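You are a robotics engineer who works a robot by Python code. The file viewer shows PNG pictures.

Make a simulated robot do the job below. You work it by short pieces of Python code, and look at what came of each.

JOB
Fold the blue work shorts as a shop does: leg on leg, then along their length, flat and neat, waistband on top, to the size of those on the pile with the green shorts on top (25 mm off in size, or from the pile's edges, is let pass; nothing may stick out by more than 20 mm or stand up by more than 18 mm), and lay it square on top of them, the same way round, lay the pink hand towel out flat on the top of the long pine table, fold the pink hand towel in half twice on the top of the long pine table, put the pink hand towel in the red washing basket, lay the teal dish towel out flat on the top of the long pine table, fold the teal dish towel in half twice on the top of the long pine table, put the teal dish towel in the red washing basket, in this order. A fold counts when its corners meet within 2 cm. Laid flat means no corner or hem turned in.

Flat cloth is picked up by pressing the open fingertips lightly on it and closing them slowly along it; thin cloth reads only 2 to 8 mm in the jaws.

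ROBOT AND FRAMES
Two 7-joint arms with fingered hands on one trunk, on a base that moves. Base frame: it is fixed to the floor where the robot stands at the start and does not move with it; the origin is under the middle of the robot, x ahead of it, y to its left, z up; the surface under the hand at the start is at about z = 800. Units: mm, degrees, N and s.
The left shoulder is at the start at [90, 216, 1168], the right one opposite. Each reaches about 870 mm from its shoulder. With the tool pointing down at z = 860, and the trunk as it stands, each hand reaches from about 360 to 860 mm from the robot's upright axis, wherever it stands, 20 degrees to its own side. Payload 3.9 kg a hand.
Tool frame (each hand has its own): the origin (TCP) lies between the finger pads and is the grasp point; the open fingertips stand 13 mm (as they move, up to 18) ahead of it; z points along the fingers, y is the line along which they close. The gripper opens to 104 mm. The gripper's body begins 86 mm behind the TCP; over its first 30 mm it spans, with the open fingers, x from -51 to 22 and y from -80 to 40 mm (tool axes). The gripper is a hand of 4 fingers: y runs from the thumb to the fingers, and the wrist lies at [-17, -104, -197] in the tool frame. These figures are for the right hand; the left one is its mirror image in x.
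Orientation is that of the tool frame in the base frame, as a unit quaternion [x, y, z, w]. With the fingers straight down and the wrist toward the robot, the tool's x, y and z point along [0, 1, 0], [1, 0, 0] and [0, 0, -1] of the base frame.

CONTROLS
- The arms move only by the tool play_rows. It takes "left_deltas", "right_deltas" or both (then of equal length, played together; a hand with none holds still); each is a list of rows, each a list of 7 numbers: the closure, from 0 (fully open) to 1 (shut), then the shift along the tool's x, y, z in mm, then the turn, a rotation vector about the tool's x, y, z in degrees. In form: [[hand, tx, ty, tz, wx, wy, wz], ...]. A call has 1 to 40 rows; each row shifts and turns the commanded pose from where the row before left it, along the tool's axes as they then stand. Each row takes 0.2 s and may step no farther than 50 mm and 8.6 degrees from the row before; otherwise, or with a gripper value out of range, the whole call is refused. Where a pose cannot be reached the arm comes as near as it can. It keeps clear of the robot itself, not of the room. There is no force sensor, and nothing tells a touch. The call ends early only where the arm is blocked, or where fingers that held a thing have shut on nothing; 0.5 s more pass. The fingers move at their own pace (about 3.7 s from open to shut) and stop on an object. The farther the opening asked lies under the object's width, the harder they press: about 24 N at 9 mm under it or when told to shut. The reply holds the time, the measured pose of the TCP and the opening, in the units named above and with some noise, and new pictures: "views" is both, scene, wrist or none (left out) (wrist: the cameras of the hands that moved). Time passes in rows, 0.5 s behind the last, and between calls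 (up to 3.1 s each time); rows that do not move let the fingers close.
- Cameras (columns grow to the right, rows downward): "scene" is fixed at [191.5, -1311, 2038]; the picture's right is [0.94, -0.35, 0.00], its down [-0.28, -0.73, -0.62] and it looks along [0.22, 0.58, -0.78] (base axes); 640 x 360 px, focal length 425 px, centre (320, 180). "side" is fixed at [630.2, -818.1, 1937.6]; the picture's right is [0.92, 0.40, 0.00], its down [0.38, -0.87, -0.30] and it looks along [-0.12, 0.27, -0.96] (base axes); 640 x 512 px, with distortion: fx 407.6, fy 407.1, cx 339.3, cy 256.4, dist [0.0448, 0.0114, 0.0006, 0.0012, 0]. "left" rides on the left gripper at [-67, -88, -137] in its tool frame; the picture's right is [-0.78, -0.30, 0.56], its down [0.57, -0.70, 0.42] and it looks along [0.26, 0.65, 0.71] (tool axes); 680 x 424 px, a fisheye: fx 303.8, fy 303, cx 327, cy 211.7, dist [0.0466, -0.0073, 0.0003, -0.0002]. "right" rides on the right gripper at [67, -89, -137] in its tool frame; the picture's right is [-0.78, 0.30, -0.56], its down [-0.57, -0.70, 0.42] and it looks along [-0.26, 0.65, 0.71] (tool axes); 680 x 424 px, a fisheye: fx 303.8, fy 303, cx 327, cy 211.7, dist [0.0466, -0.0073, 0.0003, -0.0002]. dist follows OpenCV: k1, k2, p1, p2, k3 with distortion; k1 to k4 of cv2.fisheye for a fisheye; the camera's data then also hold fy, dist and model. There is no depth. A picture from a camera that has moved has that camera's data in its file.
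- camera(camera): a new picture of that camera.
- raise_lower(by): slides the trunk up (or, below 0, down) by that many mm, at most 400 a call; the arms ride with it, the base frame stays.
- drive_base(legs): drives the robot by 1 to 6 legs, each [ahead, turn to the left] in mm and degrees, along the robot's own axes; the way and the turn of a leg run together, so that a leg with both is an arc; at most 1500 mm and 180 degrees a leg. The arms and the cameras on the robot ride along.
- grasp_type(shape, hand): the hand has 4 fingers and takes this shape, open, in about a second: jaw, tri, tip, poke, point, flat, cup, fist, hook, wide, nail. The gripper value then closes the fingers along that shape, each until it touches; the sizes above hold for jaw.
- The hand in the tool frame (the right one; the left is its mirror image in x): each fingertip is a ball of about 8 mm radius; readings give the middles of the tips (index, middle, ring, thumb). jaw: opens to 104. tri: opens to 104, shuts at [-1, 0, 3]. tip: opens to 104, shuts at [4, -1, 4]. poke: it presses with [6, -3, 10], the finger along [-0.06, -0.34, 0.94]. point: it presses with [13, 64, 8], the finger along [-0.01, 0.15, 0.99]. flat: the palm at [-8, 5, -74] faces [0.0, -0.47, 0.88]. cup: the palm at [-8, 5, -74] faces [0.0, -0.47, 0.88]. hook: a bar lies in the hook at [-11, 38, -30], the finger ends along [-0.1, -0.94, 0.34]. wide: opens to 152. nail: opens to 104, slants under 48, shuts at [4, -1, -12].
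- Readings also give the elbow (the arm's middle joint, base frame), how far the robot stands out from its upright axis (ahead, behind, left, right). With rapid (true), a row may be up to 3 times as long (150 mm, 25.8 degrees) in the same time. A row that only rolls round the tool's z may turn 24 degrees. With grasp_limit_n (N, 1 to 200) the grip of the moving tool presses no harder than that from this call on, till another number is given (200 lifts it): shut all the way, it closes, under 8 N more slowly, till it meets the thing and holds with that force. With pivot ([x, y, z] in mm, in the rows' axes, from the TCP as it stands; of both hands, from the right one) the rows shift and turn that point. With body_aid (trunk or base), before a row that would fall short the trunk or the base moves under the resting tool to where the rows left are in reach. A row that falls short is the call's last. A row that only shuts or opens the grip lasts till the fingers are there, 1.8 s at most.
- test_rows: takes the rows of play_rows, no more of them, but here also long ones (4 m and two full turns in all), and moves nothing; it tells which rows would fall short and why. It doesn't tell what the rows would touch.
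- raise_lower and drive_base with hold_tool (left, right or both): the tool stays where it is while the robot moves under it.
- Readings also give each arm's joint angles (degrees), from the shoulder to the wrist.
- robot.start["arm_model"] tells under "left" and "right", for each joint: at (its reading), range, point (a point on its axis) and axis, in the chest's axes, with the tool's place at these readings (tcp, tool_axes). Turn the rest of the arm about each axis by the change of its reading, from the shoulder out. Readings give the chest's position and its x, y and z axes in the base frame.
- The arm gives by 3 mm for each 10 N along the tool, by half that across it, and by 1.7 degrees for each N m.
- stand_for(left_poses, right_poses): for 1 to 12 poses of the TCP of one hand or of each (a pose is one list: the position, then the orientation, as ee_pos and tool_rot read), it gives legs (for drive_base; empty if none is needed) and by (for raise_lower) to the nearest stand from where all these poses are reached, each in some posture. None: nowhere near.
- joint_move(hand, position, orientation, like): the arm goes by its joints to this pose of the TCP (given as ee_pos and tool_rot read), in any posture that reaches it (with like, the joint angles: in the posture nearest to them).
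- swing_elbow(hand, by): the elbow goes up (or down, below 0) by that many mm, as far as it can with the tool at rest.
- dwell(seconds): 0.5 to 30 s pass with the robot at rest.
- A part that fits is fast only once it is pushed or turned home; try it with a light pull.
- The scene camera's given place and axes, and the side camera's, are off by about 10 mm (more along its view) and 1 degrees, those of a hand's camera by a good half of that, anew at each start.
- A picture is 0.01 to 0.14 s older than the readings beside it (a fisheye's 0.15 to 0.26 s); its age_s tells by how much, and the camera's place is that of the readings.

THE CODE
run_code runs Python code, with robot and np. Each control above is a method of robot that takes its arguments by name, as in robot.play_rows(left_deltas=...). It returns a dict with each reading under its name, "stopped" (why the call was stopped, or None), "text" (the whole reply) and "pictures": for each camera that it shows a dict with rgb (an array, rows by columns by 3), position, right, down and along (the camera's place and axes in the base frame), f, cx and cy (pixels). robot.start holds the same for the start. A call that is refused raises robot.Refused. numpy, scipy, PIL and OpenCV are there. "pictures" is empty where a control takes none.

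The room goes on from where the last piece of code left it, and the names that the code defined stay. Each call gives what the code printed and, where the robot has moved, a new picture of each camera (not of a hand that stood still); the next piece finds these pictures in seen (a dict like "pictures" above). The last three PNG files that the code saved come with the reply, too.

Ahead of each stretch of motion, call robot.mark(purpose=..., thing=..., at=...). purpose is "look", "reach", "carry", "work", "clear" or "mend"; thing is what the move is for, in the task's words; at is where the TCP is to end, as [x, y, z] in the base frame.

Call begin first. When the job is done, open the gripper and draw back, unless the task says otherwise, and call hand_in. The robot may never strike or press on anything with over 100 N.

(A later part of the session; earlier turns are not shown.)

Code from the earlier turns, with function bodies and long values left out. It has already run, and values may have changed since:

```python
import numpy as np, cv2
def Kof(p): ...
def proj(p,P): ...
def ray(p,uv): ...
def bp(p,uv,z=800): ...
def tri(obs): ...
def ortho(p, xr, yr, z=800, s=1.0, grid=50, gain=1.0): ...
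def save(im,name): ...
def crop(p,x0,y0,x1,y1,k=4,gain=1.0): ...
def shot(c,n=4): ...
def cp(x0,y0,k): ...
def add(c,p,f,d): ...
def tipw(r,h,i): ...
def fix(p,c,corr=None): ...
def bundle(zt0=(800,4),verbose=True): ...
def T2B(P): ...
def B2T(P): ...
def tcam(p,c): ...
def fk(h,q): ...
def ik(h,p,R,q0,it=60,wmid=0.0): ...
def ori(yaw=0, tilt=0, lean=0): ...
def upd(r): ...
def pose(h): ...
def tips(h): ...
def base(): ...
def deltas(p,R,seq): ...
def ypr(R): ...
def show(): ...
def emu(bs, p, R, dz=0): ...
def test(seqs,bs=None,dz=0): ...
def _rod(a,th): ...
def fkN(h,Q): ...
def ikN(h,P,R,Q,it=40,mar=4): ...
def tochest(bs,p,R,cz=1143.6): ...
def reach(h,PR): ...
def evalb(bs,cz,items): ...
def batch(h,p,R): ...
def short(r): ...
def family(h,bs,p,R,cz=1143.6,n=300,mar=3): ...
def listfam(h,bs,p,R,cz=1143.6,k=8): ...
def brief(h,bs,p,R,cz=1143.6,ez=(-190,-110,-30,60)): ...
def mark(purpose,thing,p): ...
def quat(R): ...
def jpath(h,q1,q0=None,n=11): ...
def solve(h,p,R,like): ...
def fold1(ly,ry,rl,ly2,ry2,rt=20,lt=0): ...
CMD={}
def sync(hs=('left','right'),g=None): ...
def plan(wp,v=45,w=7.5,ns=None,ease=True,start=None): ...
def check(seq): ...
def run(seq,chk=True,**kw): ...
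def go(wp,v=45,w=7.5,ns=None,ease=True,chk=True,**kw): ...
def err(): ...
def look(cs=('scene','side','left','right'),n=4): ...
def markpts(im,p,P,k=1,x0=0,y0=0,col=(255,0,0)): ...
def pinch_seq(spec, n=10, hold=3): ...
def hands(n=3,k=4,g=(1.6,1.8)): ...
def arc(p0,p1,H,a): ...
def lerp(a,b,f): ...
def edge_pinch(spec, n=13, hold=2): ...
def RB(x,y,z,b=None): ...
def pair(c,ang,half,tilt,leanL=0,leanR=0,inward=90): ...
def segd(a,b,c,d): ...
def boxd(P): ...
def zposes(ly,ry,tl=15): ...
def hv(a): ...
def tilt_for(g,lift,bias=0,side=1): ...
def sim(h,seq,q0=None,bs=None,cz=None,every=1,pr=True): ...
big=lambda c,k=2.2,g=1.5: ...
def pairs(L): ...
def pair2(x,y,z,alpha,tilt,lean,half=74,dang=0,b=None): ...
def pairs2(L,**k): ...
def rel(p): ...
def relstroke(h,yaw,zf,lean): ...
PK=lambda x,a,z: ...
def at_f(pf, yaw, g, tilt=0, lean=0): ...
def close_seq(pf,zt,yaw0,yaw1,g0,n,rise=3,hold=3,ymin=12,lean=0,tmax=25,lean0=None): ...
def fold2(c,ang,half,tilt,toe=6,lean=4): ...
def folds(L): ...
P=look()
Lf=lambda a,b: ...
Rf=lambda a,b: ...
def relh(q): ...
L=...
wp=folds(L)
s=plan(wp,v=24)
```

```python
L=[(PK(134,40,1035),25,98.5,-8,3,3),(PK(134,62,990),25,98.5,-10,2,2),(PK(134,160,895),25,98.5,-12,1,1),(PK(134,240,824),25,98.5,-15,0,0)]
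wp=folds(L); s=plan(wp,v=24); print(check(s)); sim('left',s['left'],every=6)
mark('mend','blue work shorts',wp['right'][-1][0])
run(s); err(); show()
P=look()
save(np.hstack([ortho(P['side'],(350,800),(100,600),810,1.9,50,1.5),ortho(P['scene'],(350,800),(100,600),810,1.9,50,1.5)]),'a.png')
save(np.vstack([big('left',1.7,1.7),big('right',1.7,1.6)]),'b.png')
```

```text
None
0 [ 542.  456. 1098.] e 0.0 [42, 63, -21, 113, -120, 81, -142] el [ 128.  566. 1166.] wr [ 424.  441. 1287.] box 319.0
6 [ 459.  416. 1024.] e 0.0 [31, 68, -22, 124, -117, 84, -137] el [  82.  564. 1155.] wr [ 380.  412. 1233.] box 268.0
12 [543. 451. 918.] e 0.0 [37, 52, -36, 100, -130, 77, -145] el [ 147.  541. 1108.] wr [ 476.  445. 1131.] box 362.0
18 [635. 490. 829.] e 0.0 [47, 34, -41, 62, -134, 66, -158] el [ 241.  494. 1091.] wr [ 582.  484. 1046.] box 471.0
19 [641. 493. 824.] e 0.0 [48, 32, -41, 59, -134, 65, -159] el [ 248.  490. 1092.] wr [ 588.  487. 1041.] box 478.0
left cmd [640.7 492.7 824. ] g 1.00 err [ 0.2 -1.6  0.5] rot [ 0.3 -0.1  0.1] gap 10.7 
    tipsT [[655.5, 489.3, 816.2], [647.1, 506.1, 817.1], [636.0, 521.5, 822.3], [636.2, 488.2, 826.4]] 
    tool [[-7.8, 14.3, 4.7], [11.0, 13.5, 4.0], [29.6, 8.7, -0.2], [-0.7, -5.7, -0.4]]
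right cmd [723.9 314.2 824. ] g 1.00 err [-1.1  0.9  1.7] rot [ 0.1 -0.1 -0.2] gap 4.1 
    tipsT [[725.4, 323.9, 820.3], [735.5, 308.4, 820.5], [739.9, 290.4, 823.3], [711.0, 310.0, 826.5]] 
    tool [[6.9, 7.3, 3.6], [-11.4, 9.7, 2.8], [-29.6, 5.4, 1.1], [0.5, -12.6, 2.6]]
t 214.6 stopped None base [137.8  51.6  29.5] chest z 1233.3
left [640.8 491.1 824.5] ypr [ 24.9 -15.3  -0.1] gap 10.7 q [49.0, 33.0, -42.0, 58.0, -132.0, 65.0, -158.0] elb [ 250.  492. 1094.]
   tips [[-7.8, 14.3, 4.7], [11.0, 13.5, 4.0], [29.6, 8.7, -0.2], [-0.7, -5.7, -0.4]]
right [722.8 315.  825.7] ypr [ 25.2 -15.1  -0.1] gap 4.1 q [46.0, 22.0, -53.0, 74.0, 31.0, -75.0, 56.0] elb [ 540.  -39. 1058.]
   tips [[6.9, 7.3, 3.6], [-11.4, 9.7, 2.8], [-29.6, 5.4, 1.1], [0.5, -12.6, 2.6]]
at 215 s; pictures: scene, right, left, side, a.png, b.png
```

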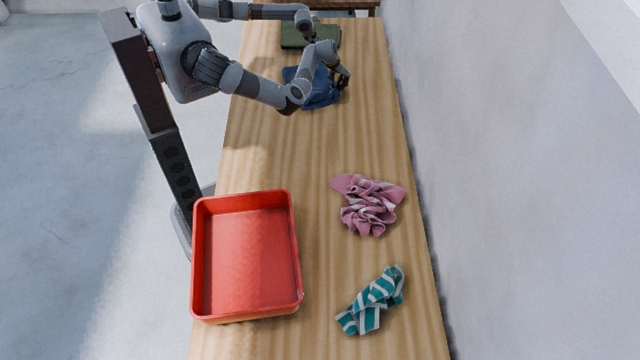

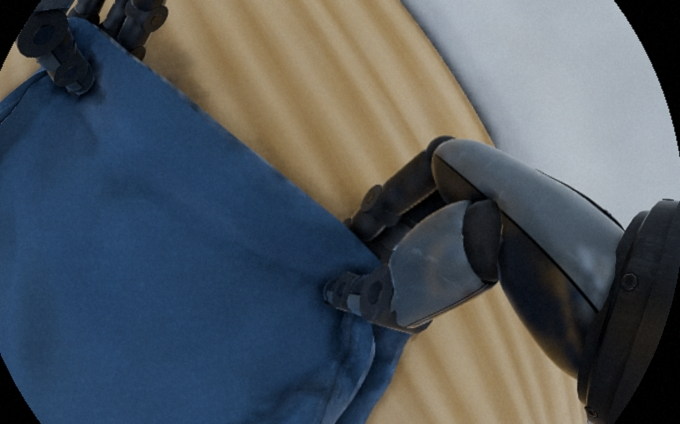

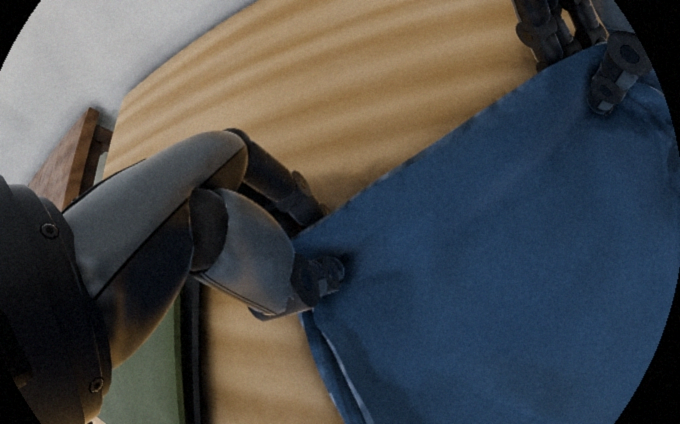

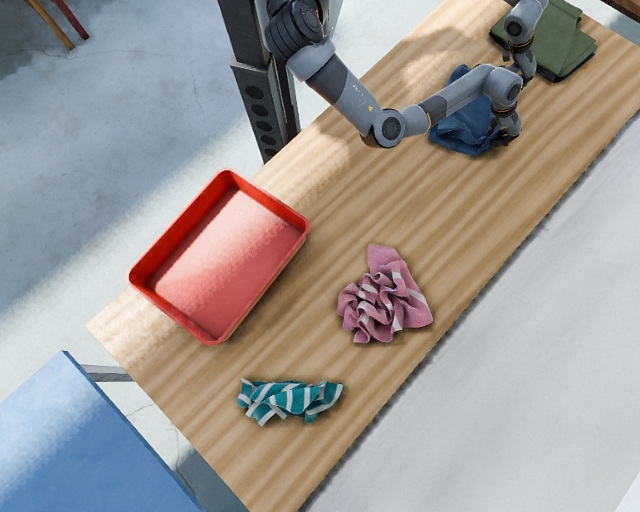

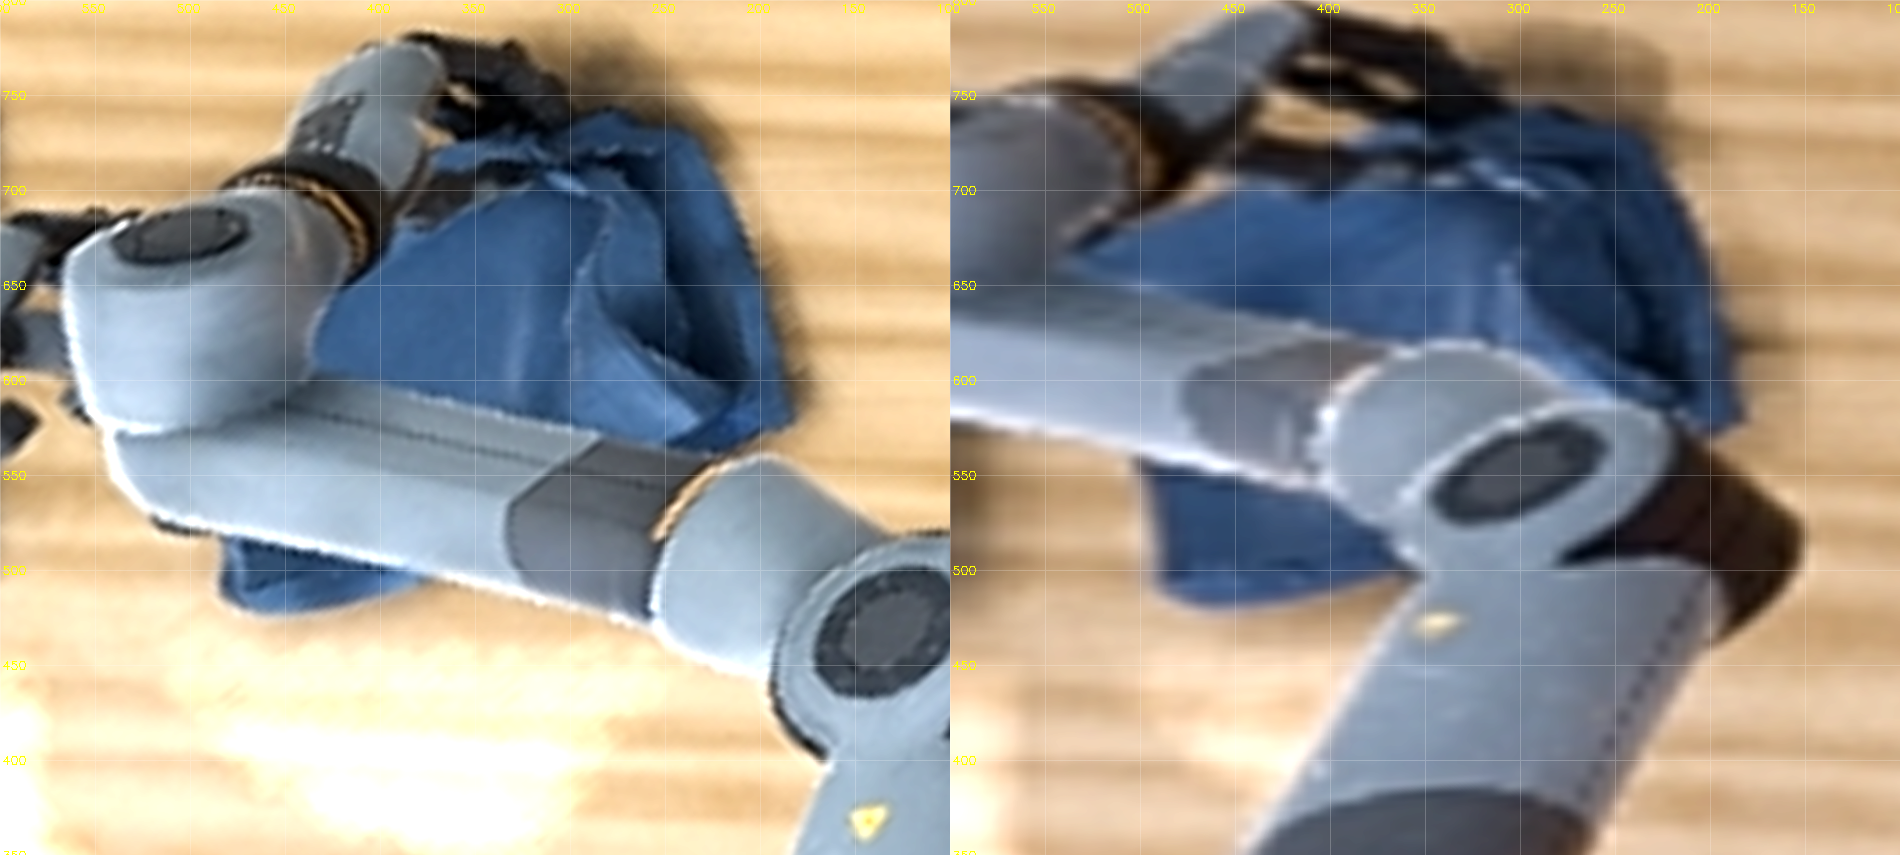

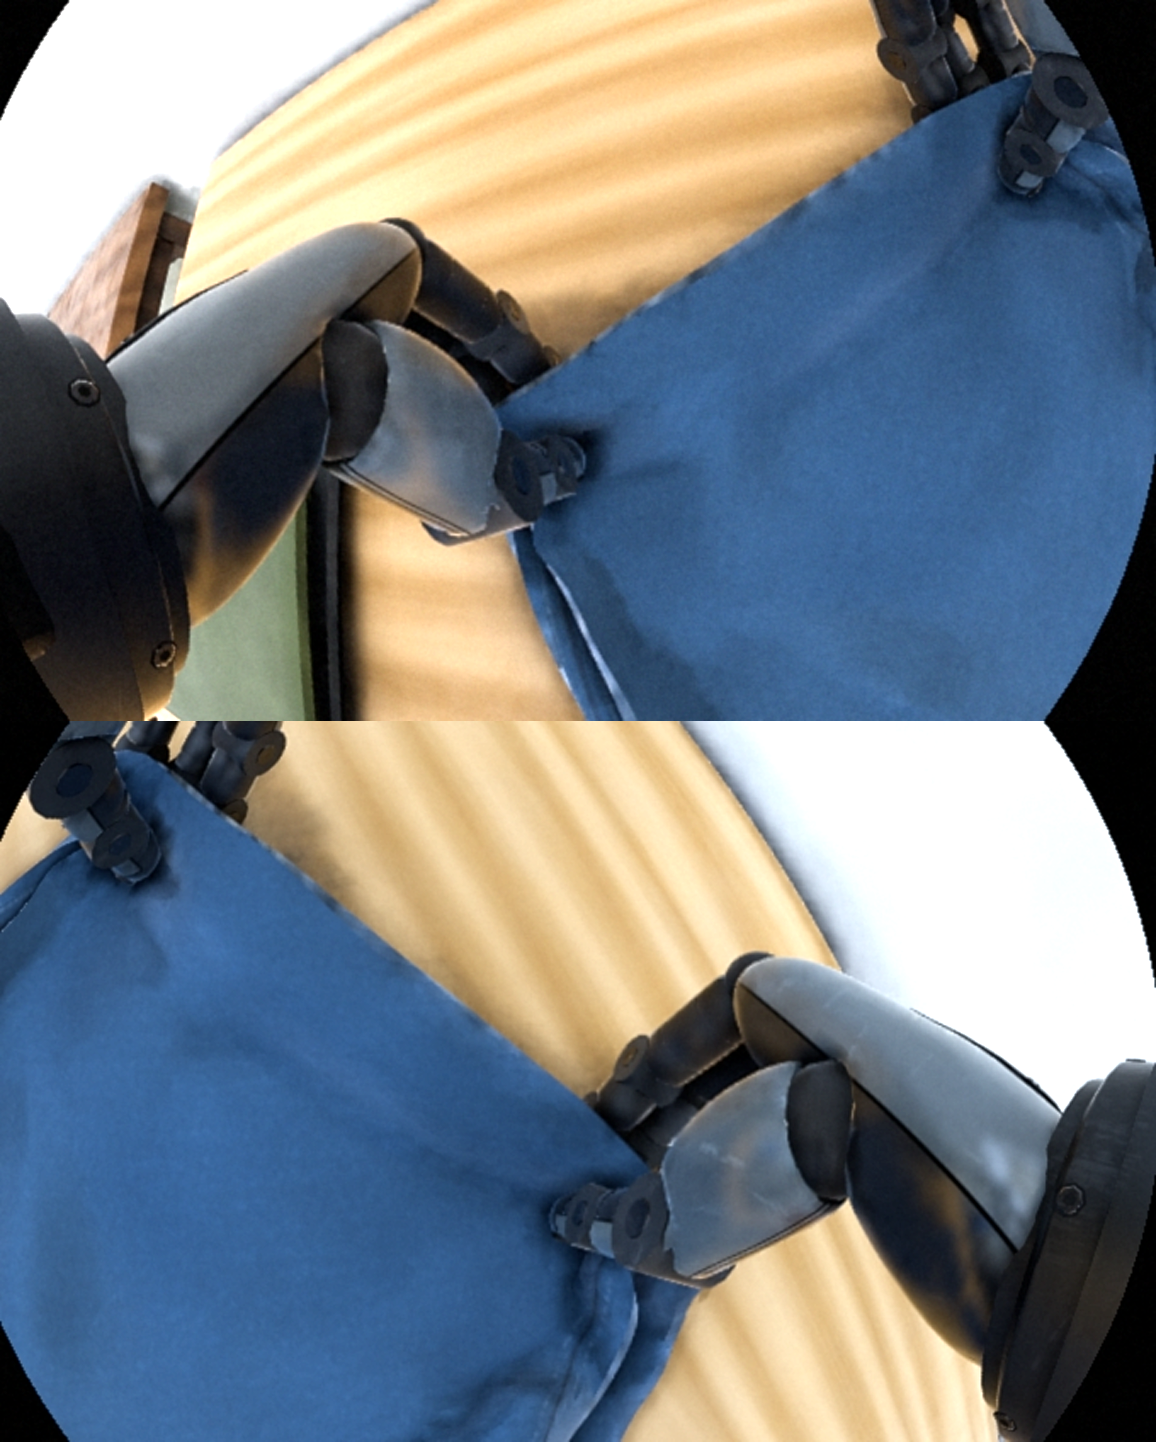

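```python
P=look(n=8)
save(np.hstack([crop(P['side'],420,55,530,165,8,1.9),cv2.resize(crop(P['scene'],270,50,355,120,10,1.9),(1068,880))]),'a.png')
```

```text
at 215 s; pictures: a.png
```

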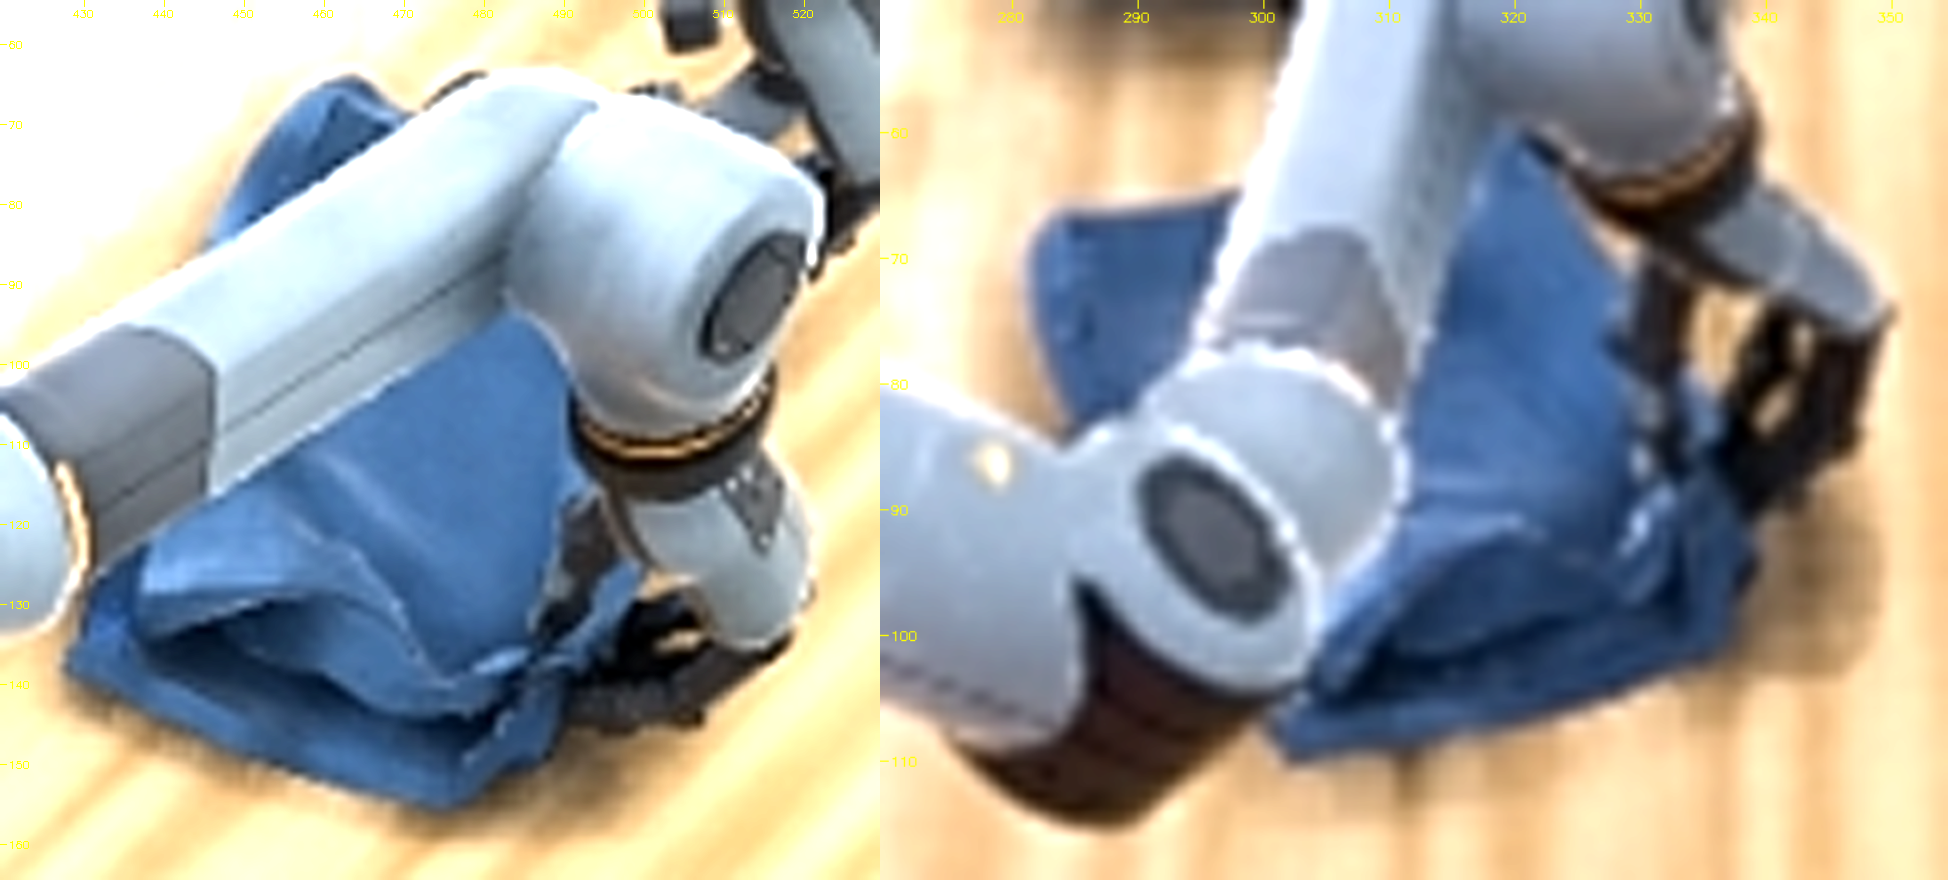

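```python
p0=CMD['right'][0]; d=hv(25)
wr=[(p0+d*22+[0,0,3],ori(25,-3),0.6),(p0+d*45+[0,0,30],ori(25,0),0.45),(p0+d*10+hv(-65)*20+[0,0,85],ori(28,3),0.35),(np.array([600,232,905.]),ori(30,4),0.3)]
s=plan({'right':wr},v=35,ns=[6,2,0,0]); print(check(s))
mark('mend','blue work shorts',wr[-1][0])
run(s); err()
P=look(n=8)
save(np.hstack([ortho(P['side'],(400,850),(100,600),810,1.9,50,1.5),ortho(P['right'],(400,850),(100,600),810,1.9,50,1.5)]),'a.png')
save(np.vstack([big('left',1.7,1.7),big('right',1.7,1.6)]),'b.png')
```

```text
None
left cmd [640.7 492.7 824. ] g 1.00 err [ 0.3 -0.6 -0.5] rot [ 0.3 -0.1 -0.1] gap 10.7 
    tipsT [[655.6, 490.3, 815.2], [647.1, 507.1, 816.1], [636.0, 522.5, 821.4], [636.3, 489.1, 825.4]] 
    tool [[-7.8, 14.3, 4.7], [11.0, 13.5, 4.0], [29.6, 8.7, -0.2], [-0.7, -5.7, -0.4]]
right cmd [600. 232. 905.] g 0.30 err [-0.3 -0.3  0. ] rot [-0.3  0.2  0.3] gap 72.5 
    tipsT [[632.4, 263.5, 904.3], [643.5, 243.9, 904.2], [654.5, 225.0, 907.7], [561.2, 209.2, 898.4]] 
    tool [[11.4, 44.0, 4.1], [-11.1, 44.0, 4.1], [-33.0, 44.4, 0.5], [-0.5, -44.9, 3.2]]
at 218 s; pictures: scene, right, side, a.png, b.png
```

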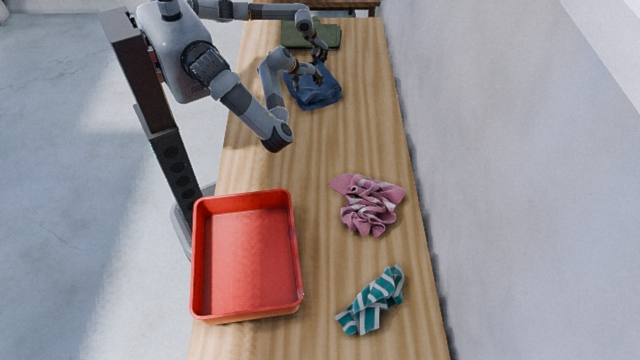

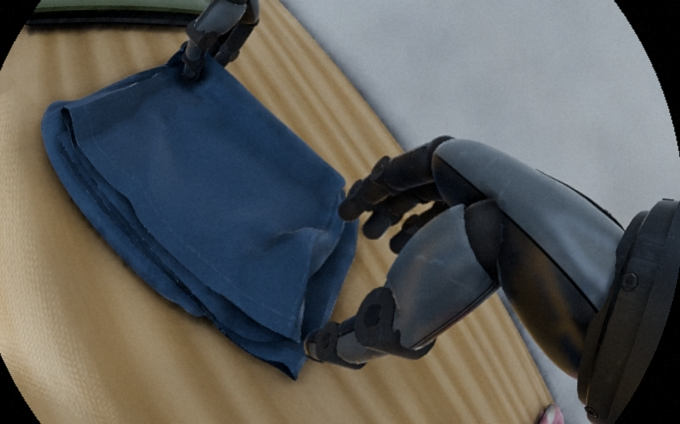

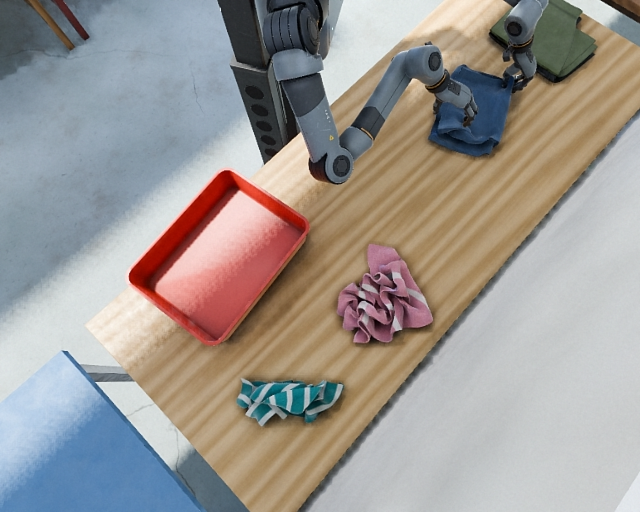

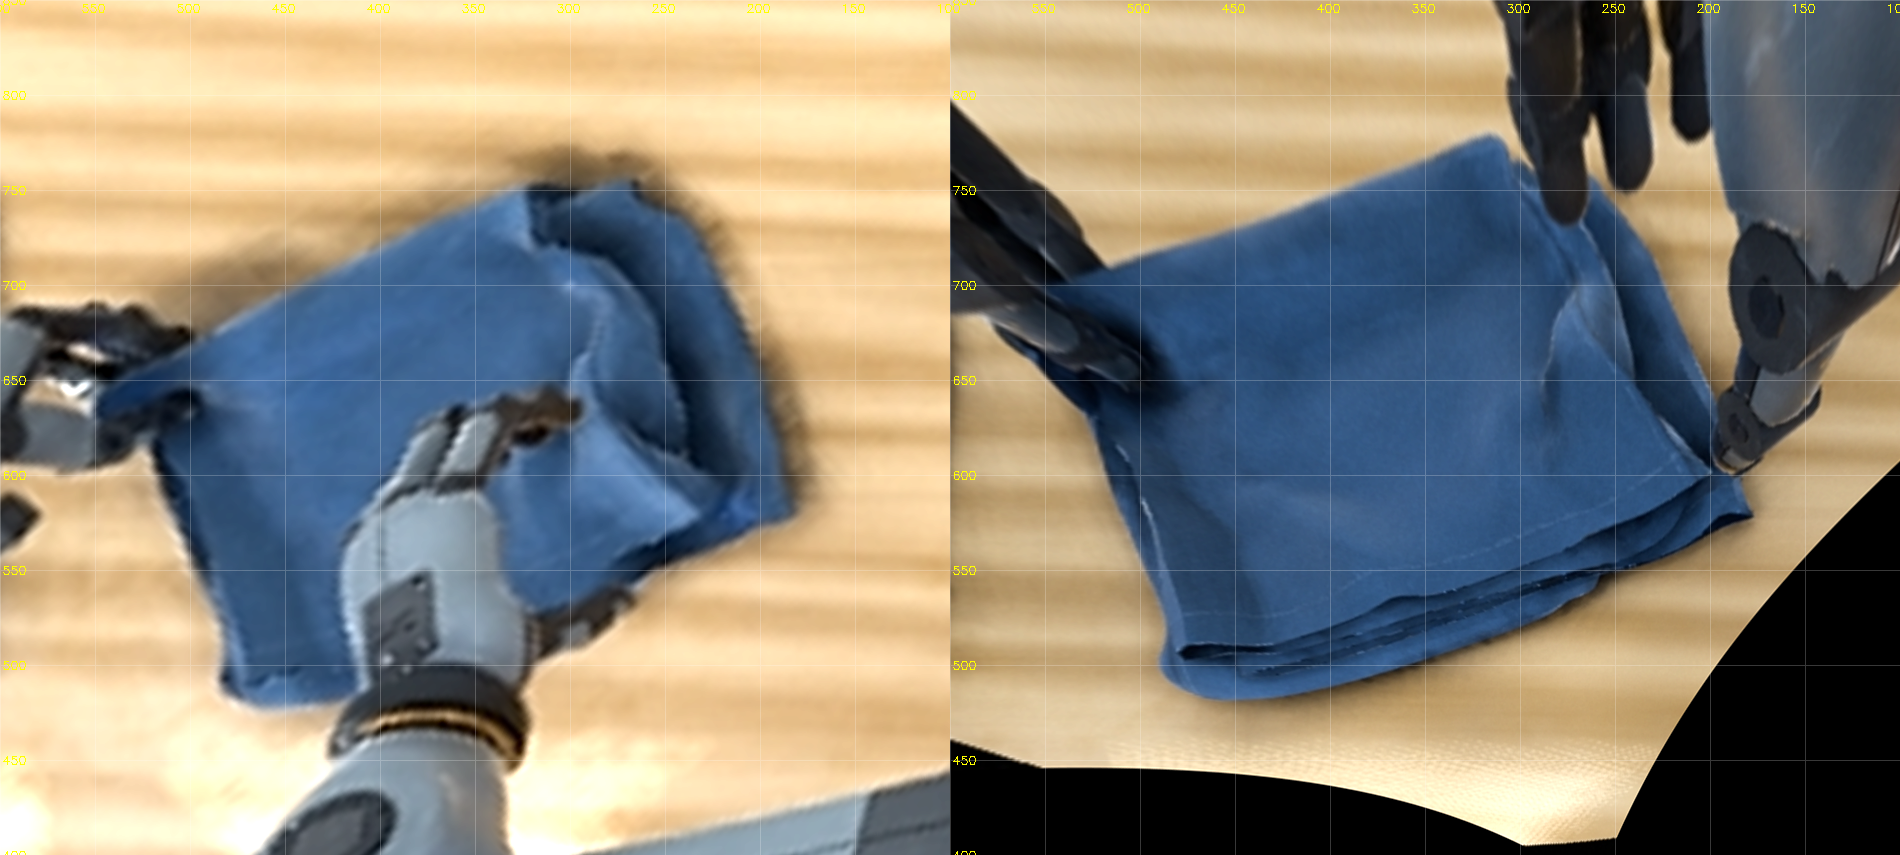

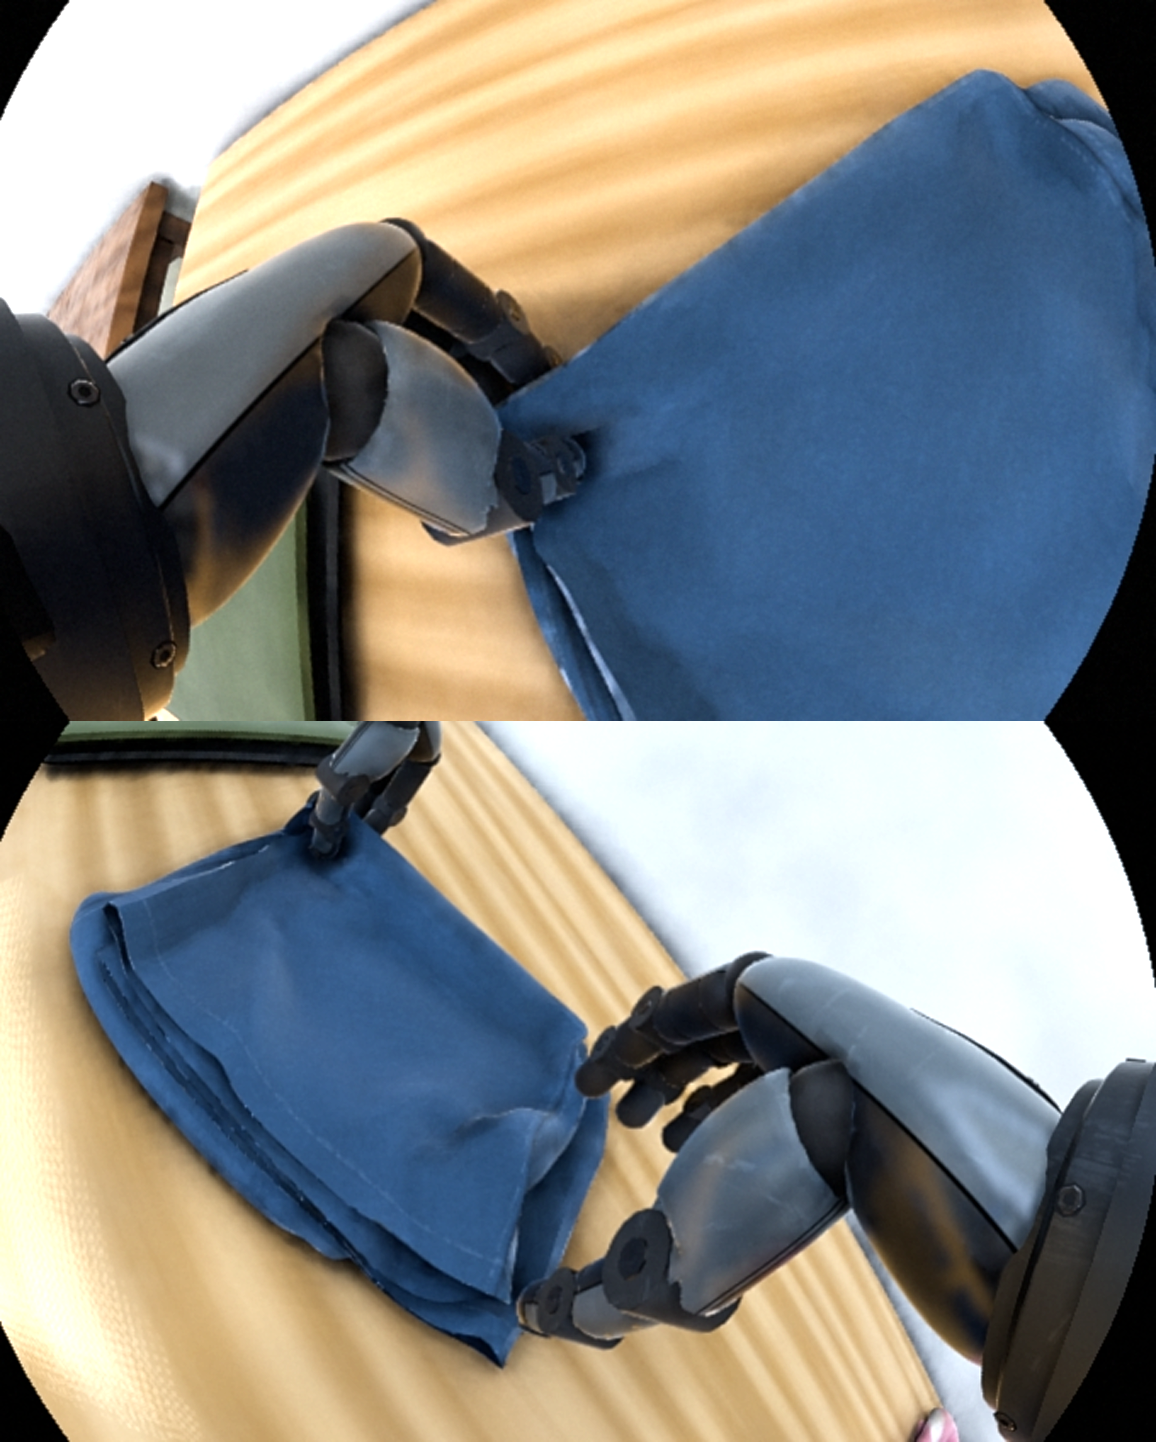

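```python
O2=np.array([641,492,0.])-hv(-65)*38
PK=lambda x,a,z: O2+hv(-65)*x+hv(25)*a+[0,0,z]
wr=[at_f(PK(200,-62,870),30,0.3),at_f(PK(205,-64,820),30,0.3),at_f(PK(262,-70,817),30,0.3),at_f(PK(322,-76,816.5),30,0.3),at_f(PK(335,-60,860),30,0.3),at_f(PK(300,-20,905),28,0.3)]
s=plan({'right':wr},v=24); print(check(s))
mark('mend','blue work shorts',wr[3][0])
run(s); err()
P=look(n=8)
save(np.hstack([ortho(P['side'],(400,850),(100,600),810,1.9,50,1.5),ortho(P['right'],(400,850),(100,600),810,1.9,50,1.5)]),'a.png')
save(np.vstack([big('left',1.7,1.7),big('right',1.7,1.6)]),'b.png')
```

```text
None
left cmd [640.7 492.7 824. ] g 1.00 err [-0.8 -0.3 -0.2] rot [ 0.3 -0.1 -0.1] gap 10.7 
    tipsT [[654.5, 490.7, 815.5], [646.0, 507.4, 816.4], [634.9, 522.8, 821.7], [635.2, 489.5, 825.7]] 
    tool [[-7.8, 14.3, 4.7], [11.0, 13.5, 4.0], [29.6, 8.7, -0.2], [-0.7, -5.7, -0.4]]
right cmd [694.1 225.1 908.8] g 0.30 err [-0.6  0.   0.9] rot [ 0.1  0.3 -0. ] gap 72.5 
    tipsT [[726.3, 255.3, 905.8], [737.6, 236.0, 905.4], [748.2, 216.8, 908.9], [654.1, 203.6, 906.6]] 
    tool [[11.2, 43.1, 3.9], [-11.1, 44.0, 4.1], [-33.0, 44.4, 0.5], [-0.5, -44.9, 3.2]]
at 222 s; pictures: scene, right, side, a.png, b.png
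```

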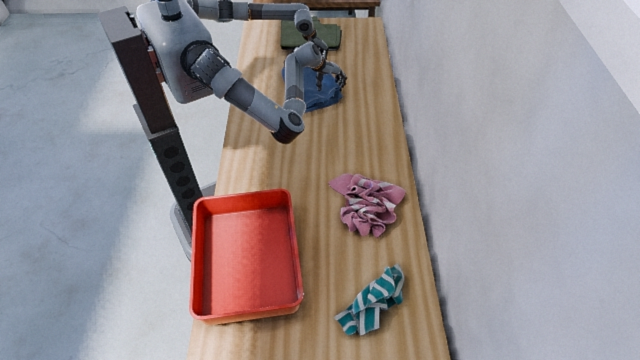

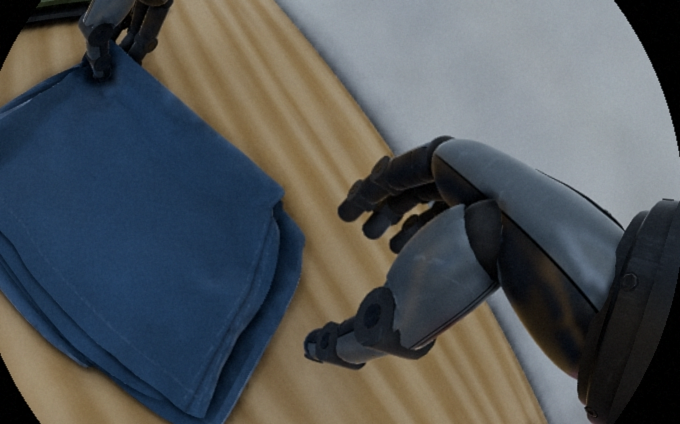

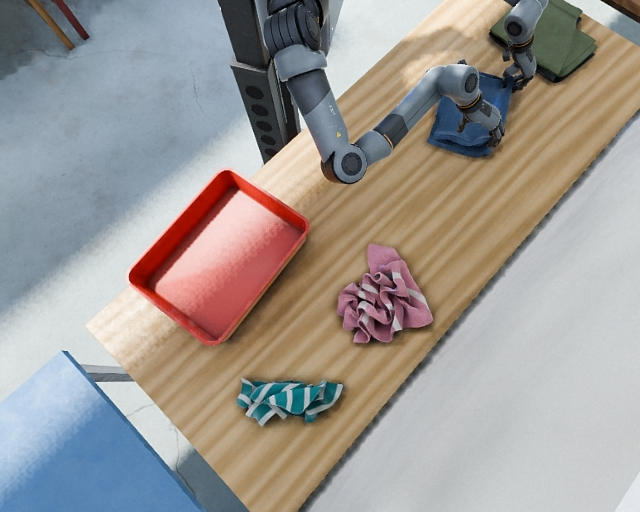

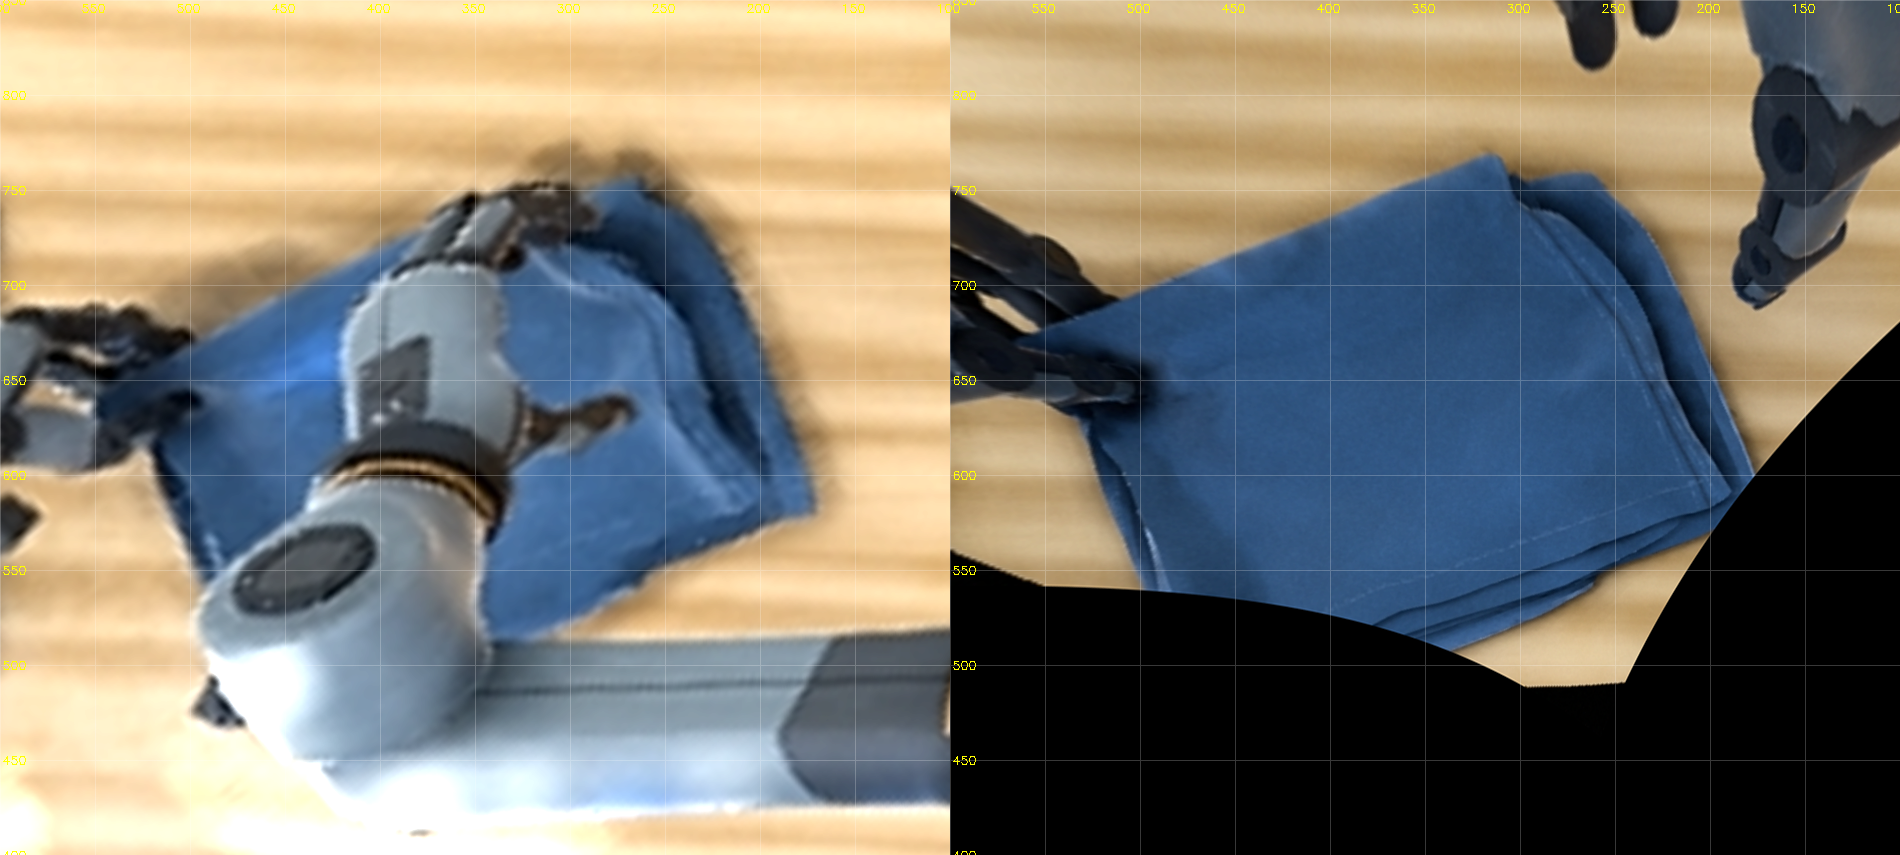

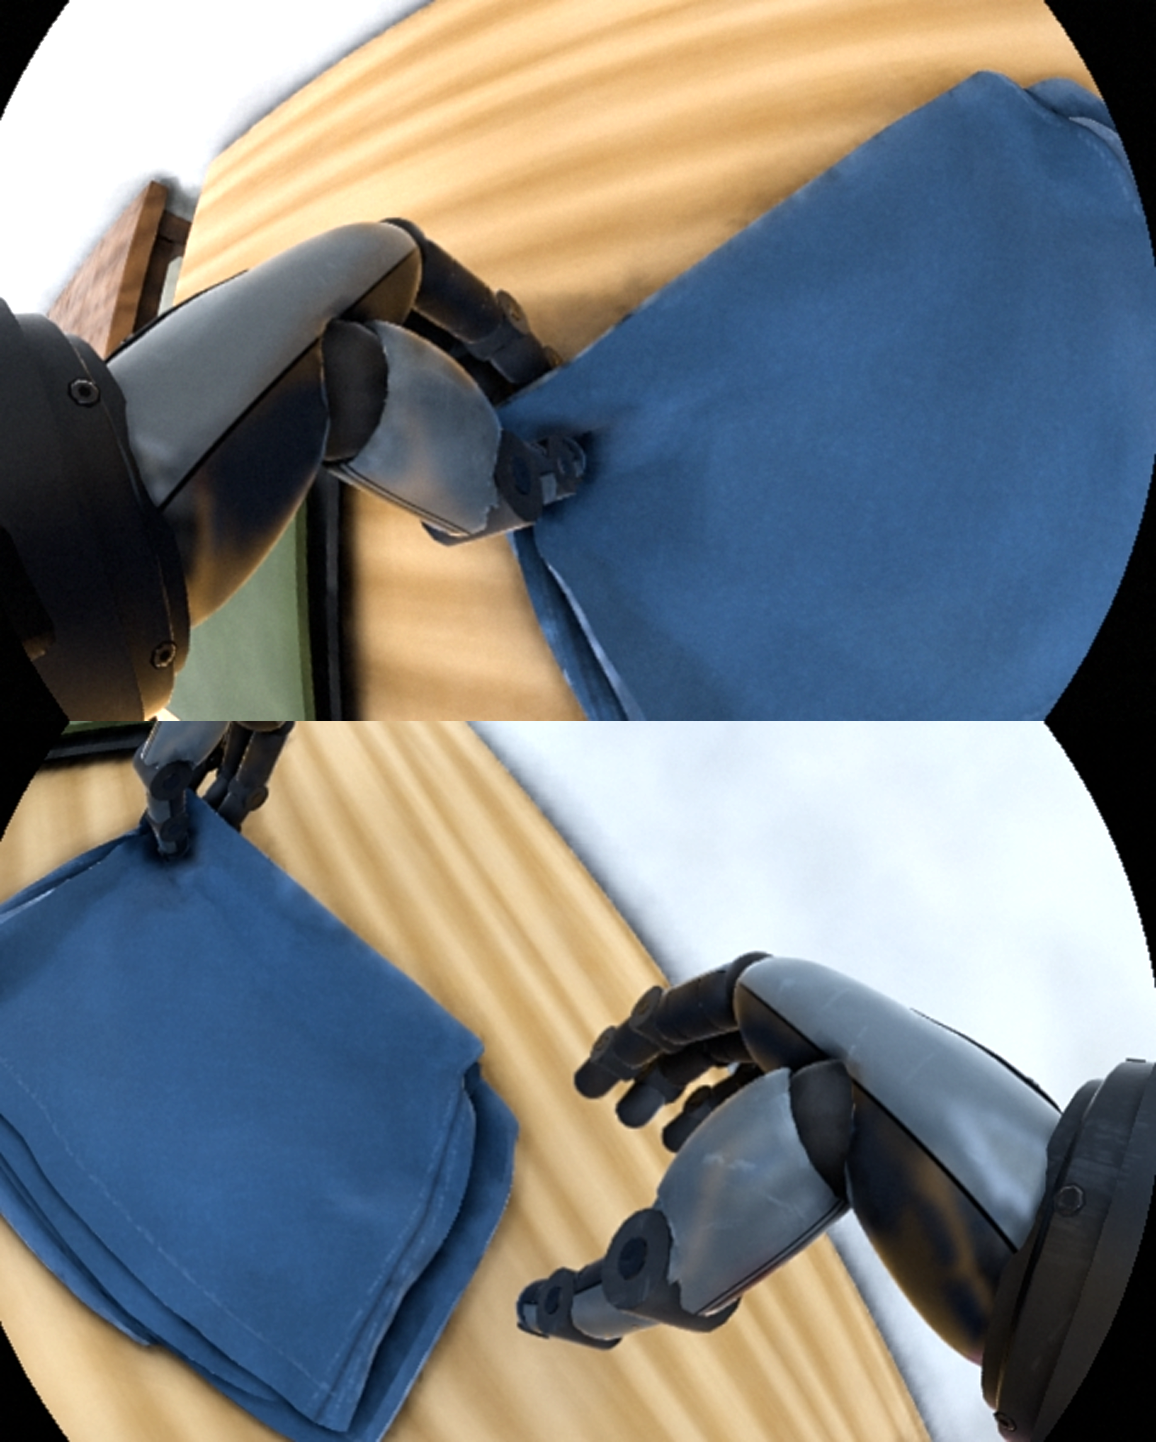

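```python
def at_t(pt,yaw,g,tilt=0,lean=0):
    R=ori(yaw,tilt,lean); return (np.asarray(pt,float)-R@[0,-(60-51*g),3.2],R,g)
b=at_t(PK(236,-30,815.3),26,0.35,-4.3)
s=plan({'right':[(b[0]+[0,0,50],b[1],b[2]),b]},v=26); print(check(s))
mark('reach','blue work shorts',b[0])
run(s); err()
P=look()
save(np.vstack([big('left',1.7,1.7),big('right',1.7,1.6)]),'b.png')
save(ortho(P['side'],(550,850),(150,500),810,2.5,50,1.5),'a.png')
```

```text
None
left cmd [640.7 492.7 824. ] g 1.00 err [-0.8 -0.6  0.1] rot [ 0.3 -0.1 -0.1] gap 10.7 
    tipsT [[654.5, 490.4, 815.8], [646.0, 507.1, 816.7], [634.9, 522.5, 822.0], [635.2, 489.2, 826.0]] 
    tool [[-7.8, 14.3, 4.7], [11.0, 13.5, 4.0], [29.6, 8.7, -0.2], [-0.7, -5.7, -0.4]]
right cmd [735.5 318.4 815.3] g 0.35 err [ 0.2 -0.1  2. ] rot [-0.1  0.1  0.1] gap 67.3 
    tipsT [[768.2, 345.8, 810.6], [778.1, 325.6, 809.7], [788.0, 306.5, 813.1], [697.6, 299.8, 817.6]] 
    tool [[10.5, 41.7, 3.7], [-12.0, 41.8, 4.5], [-33.5, 42.1, 1.1], [-0.1, -42.2, 2.8]]
at 225 s; pictures: scene, right, side, b.png, a.png
```

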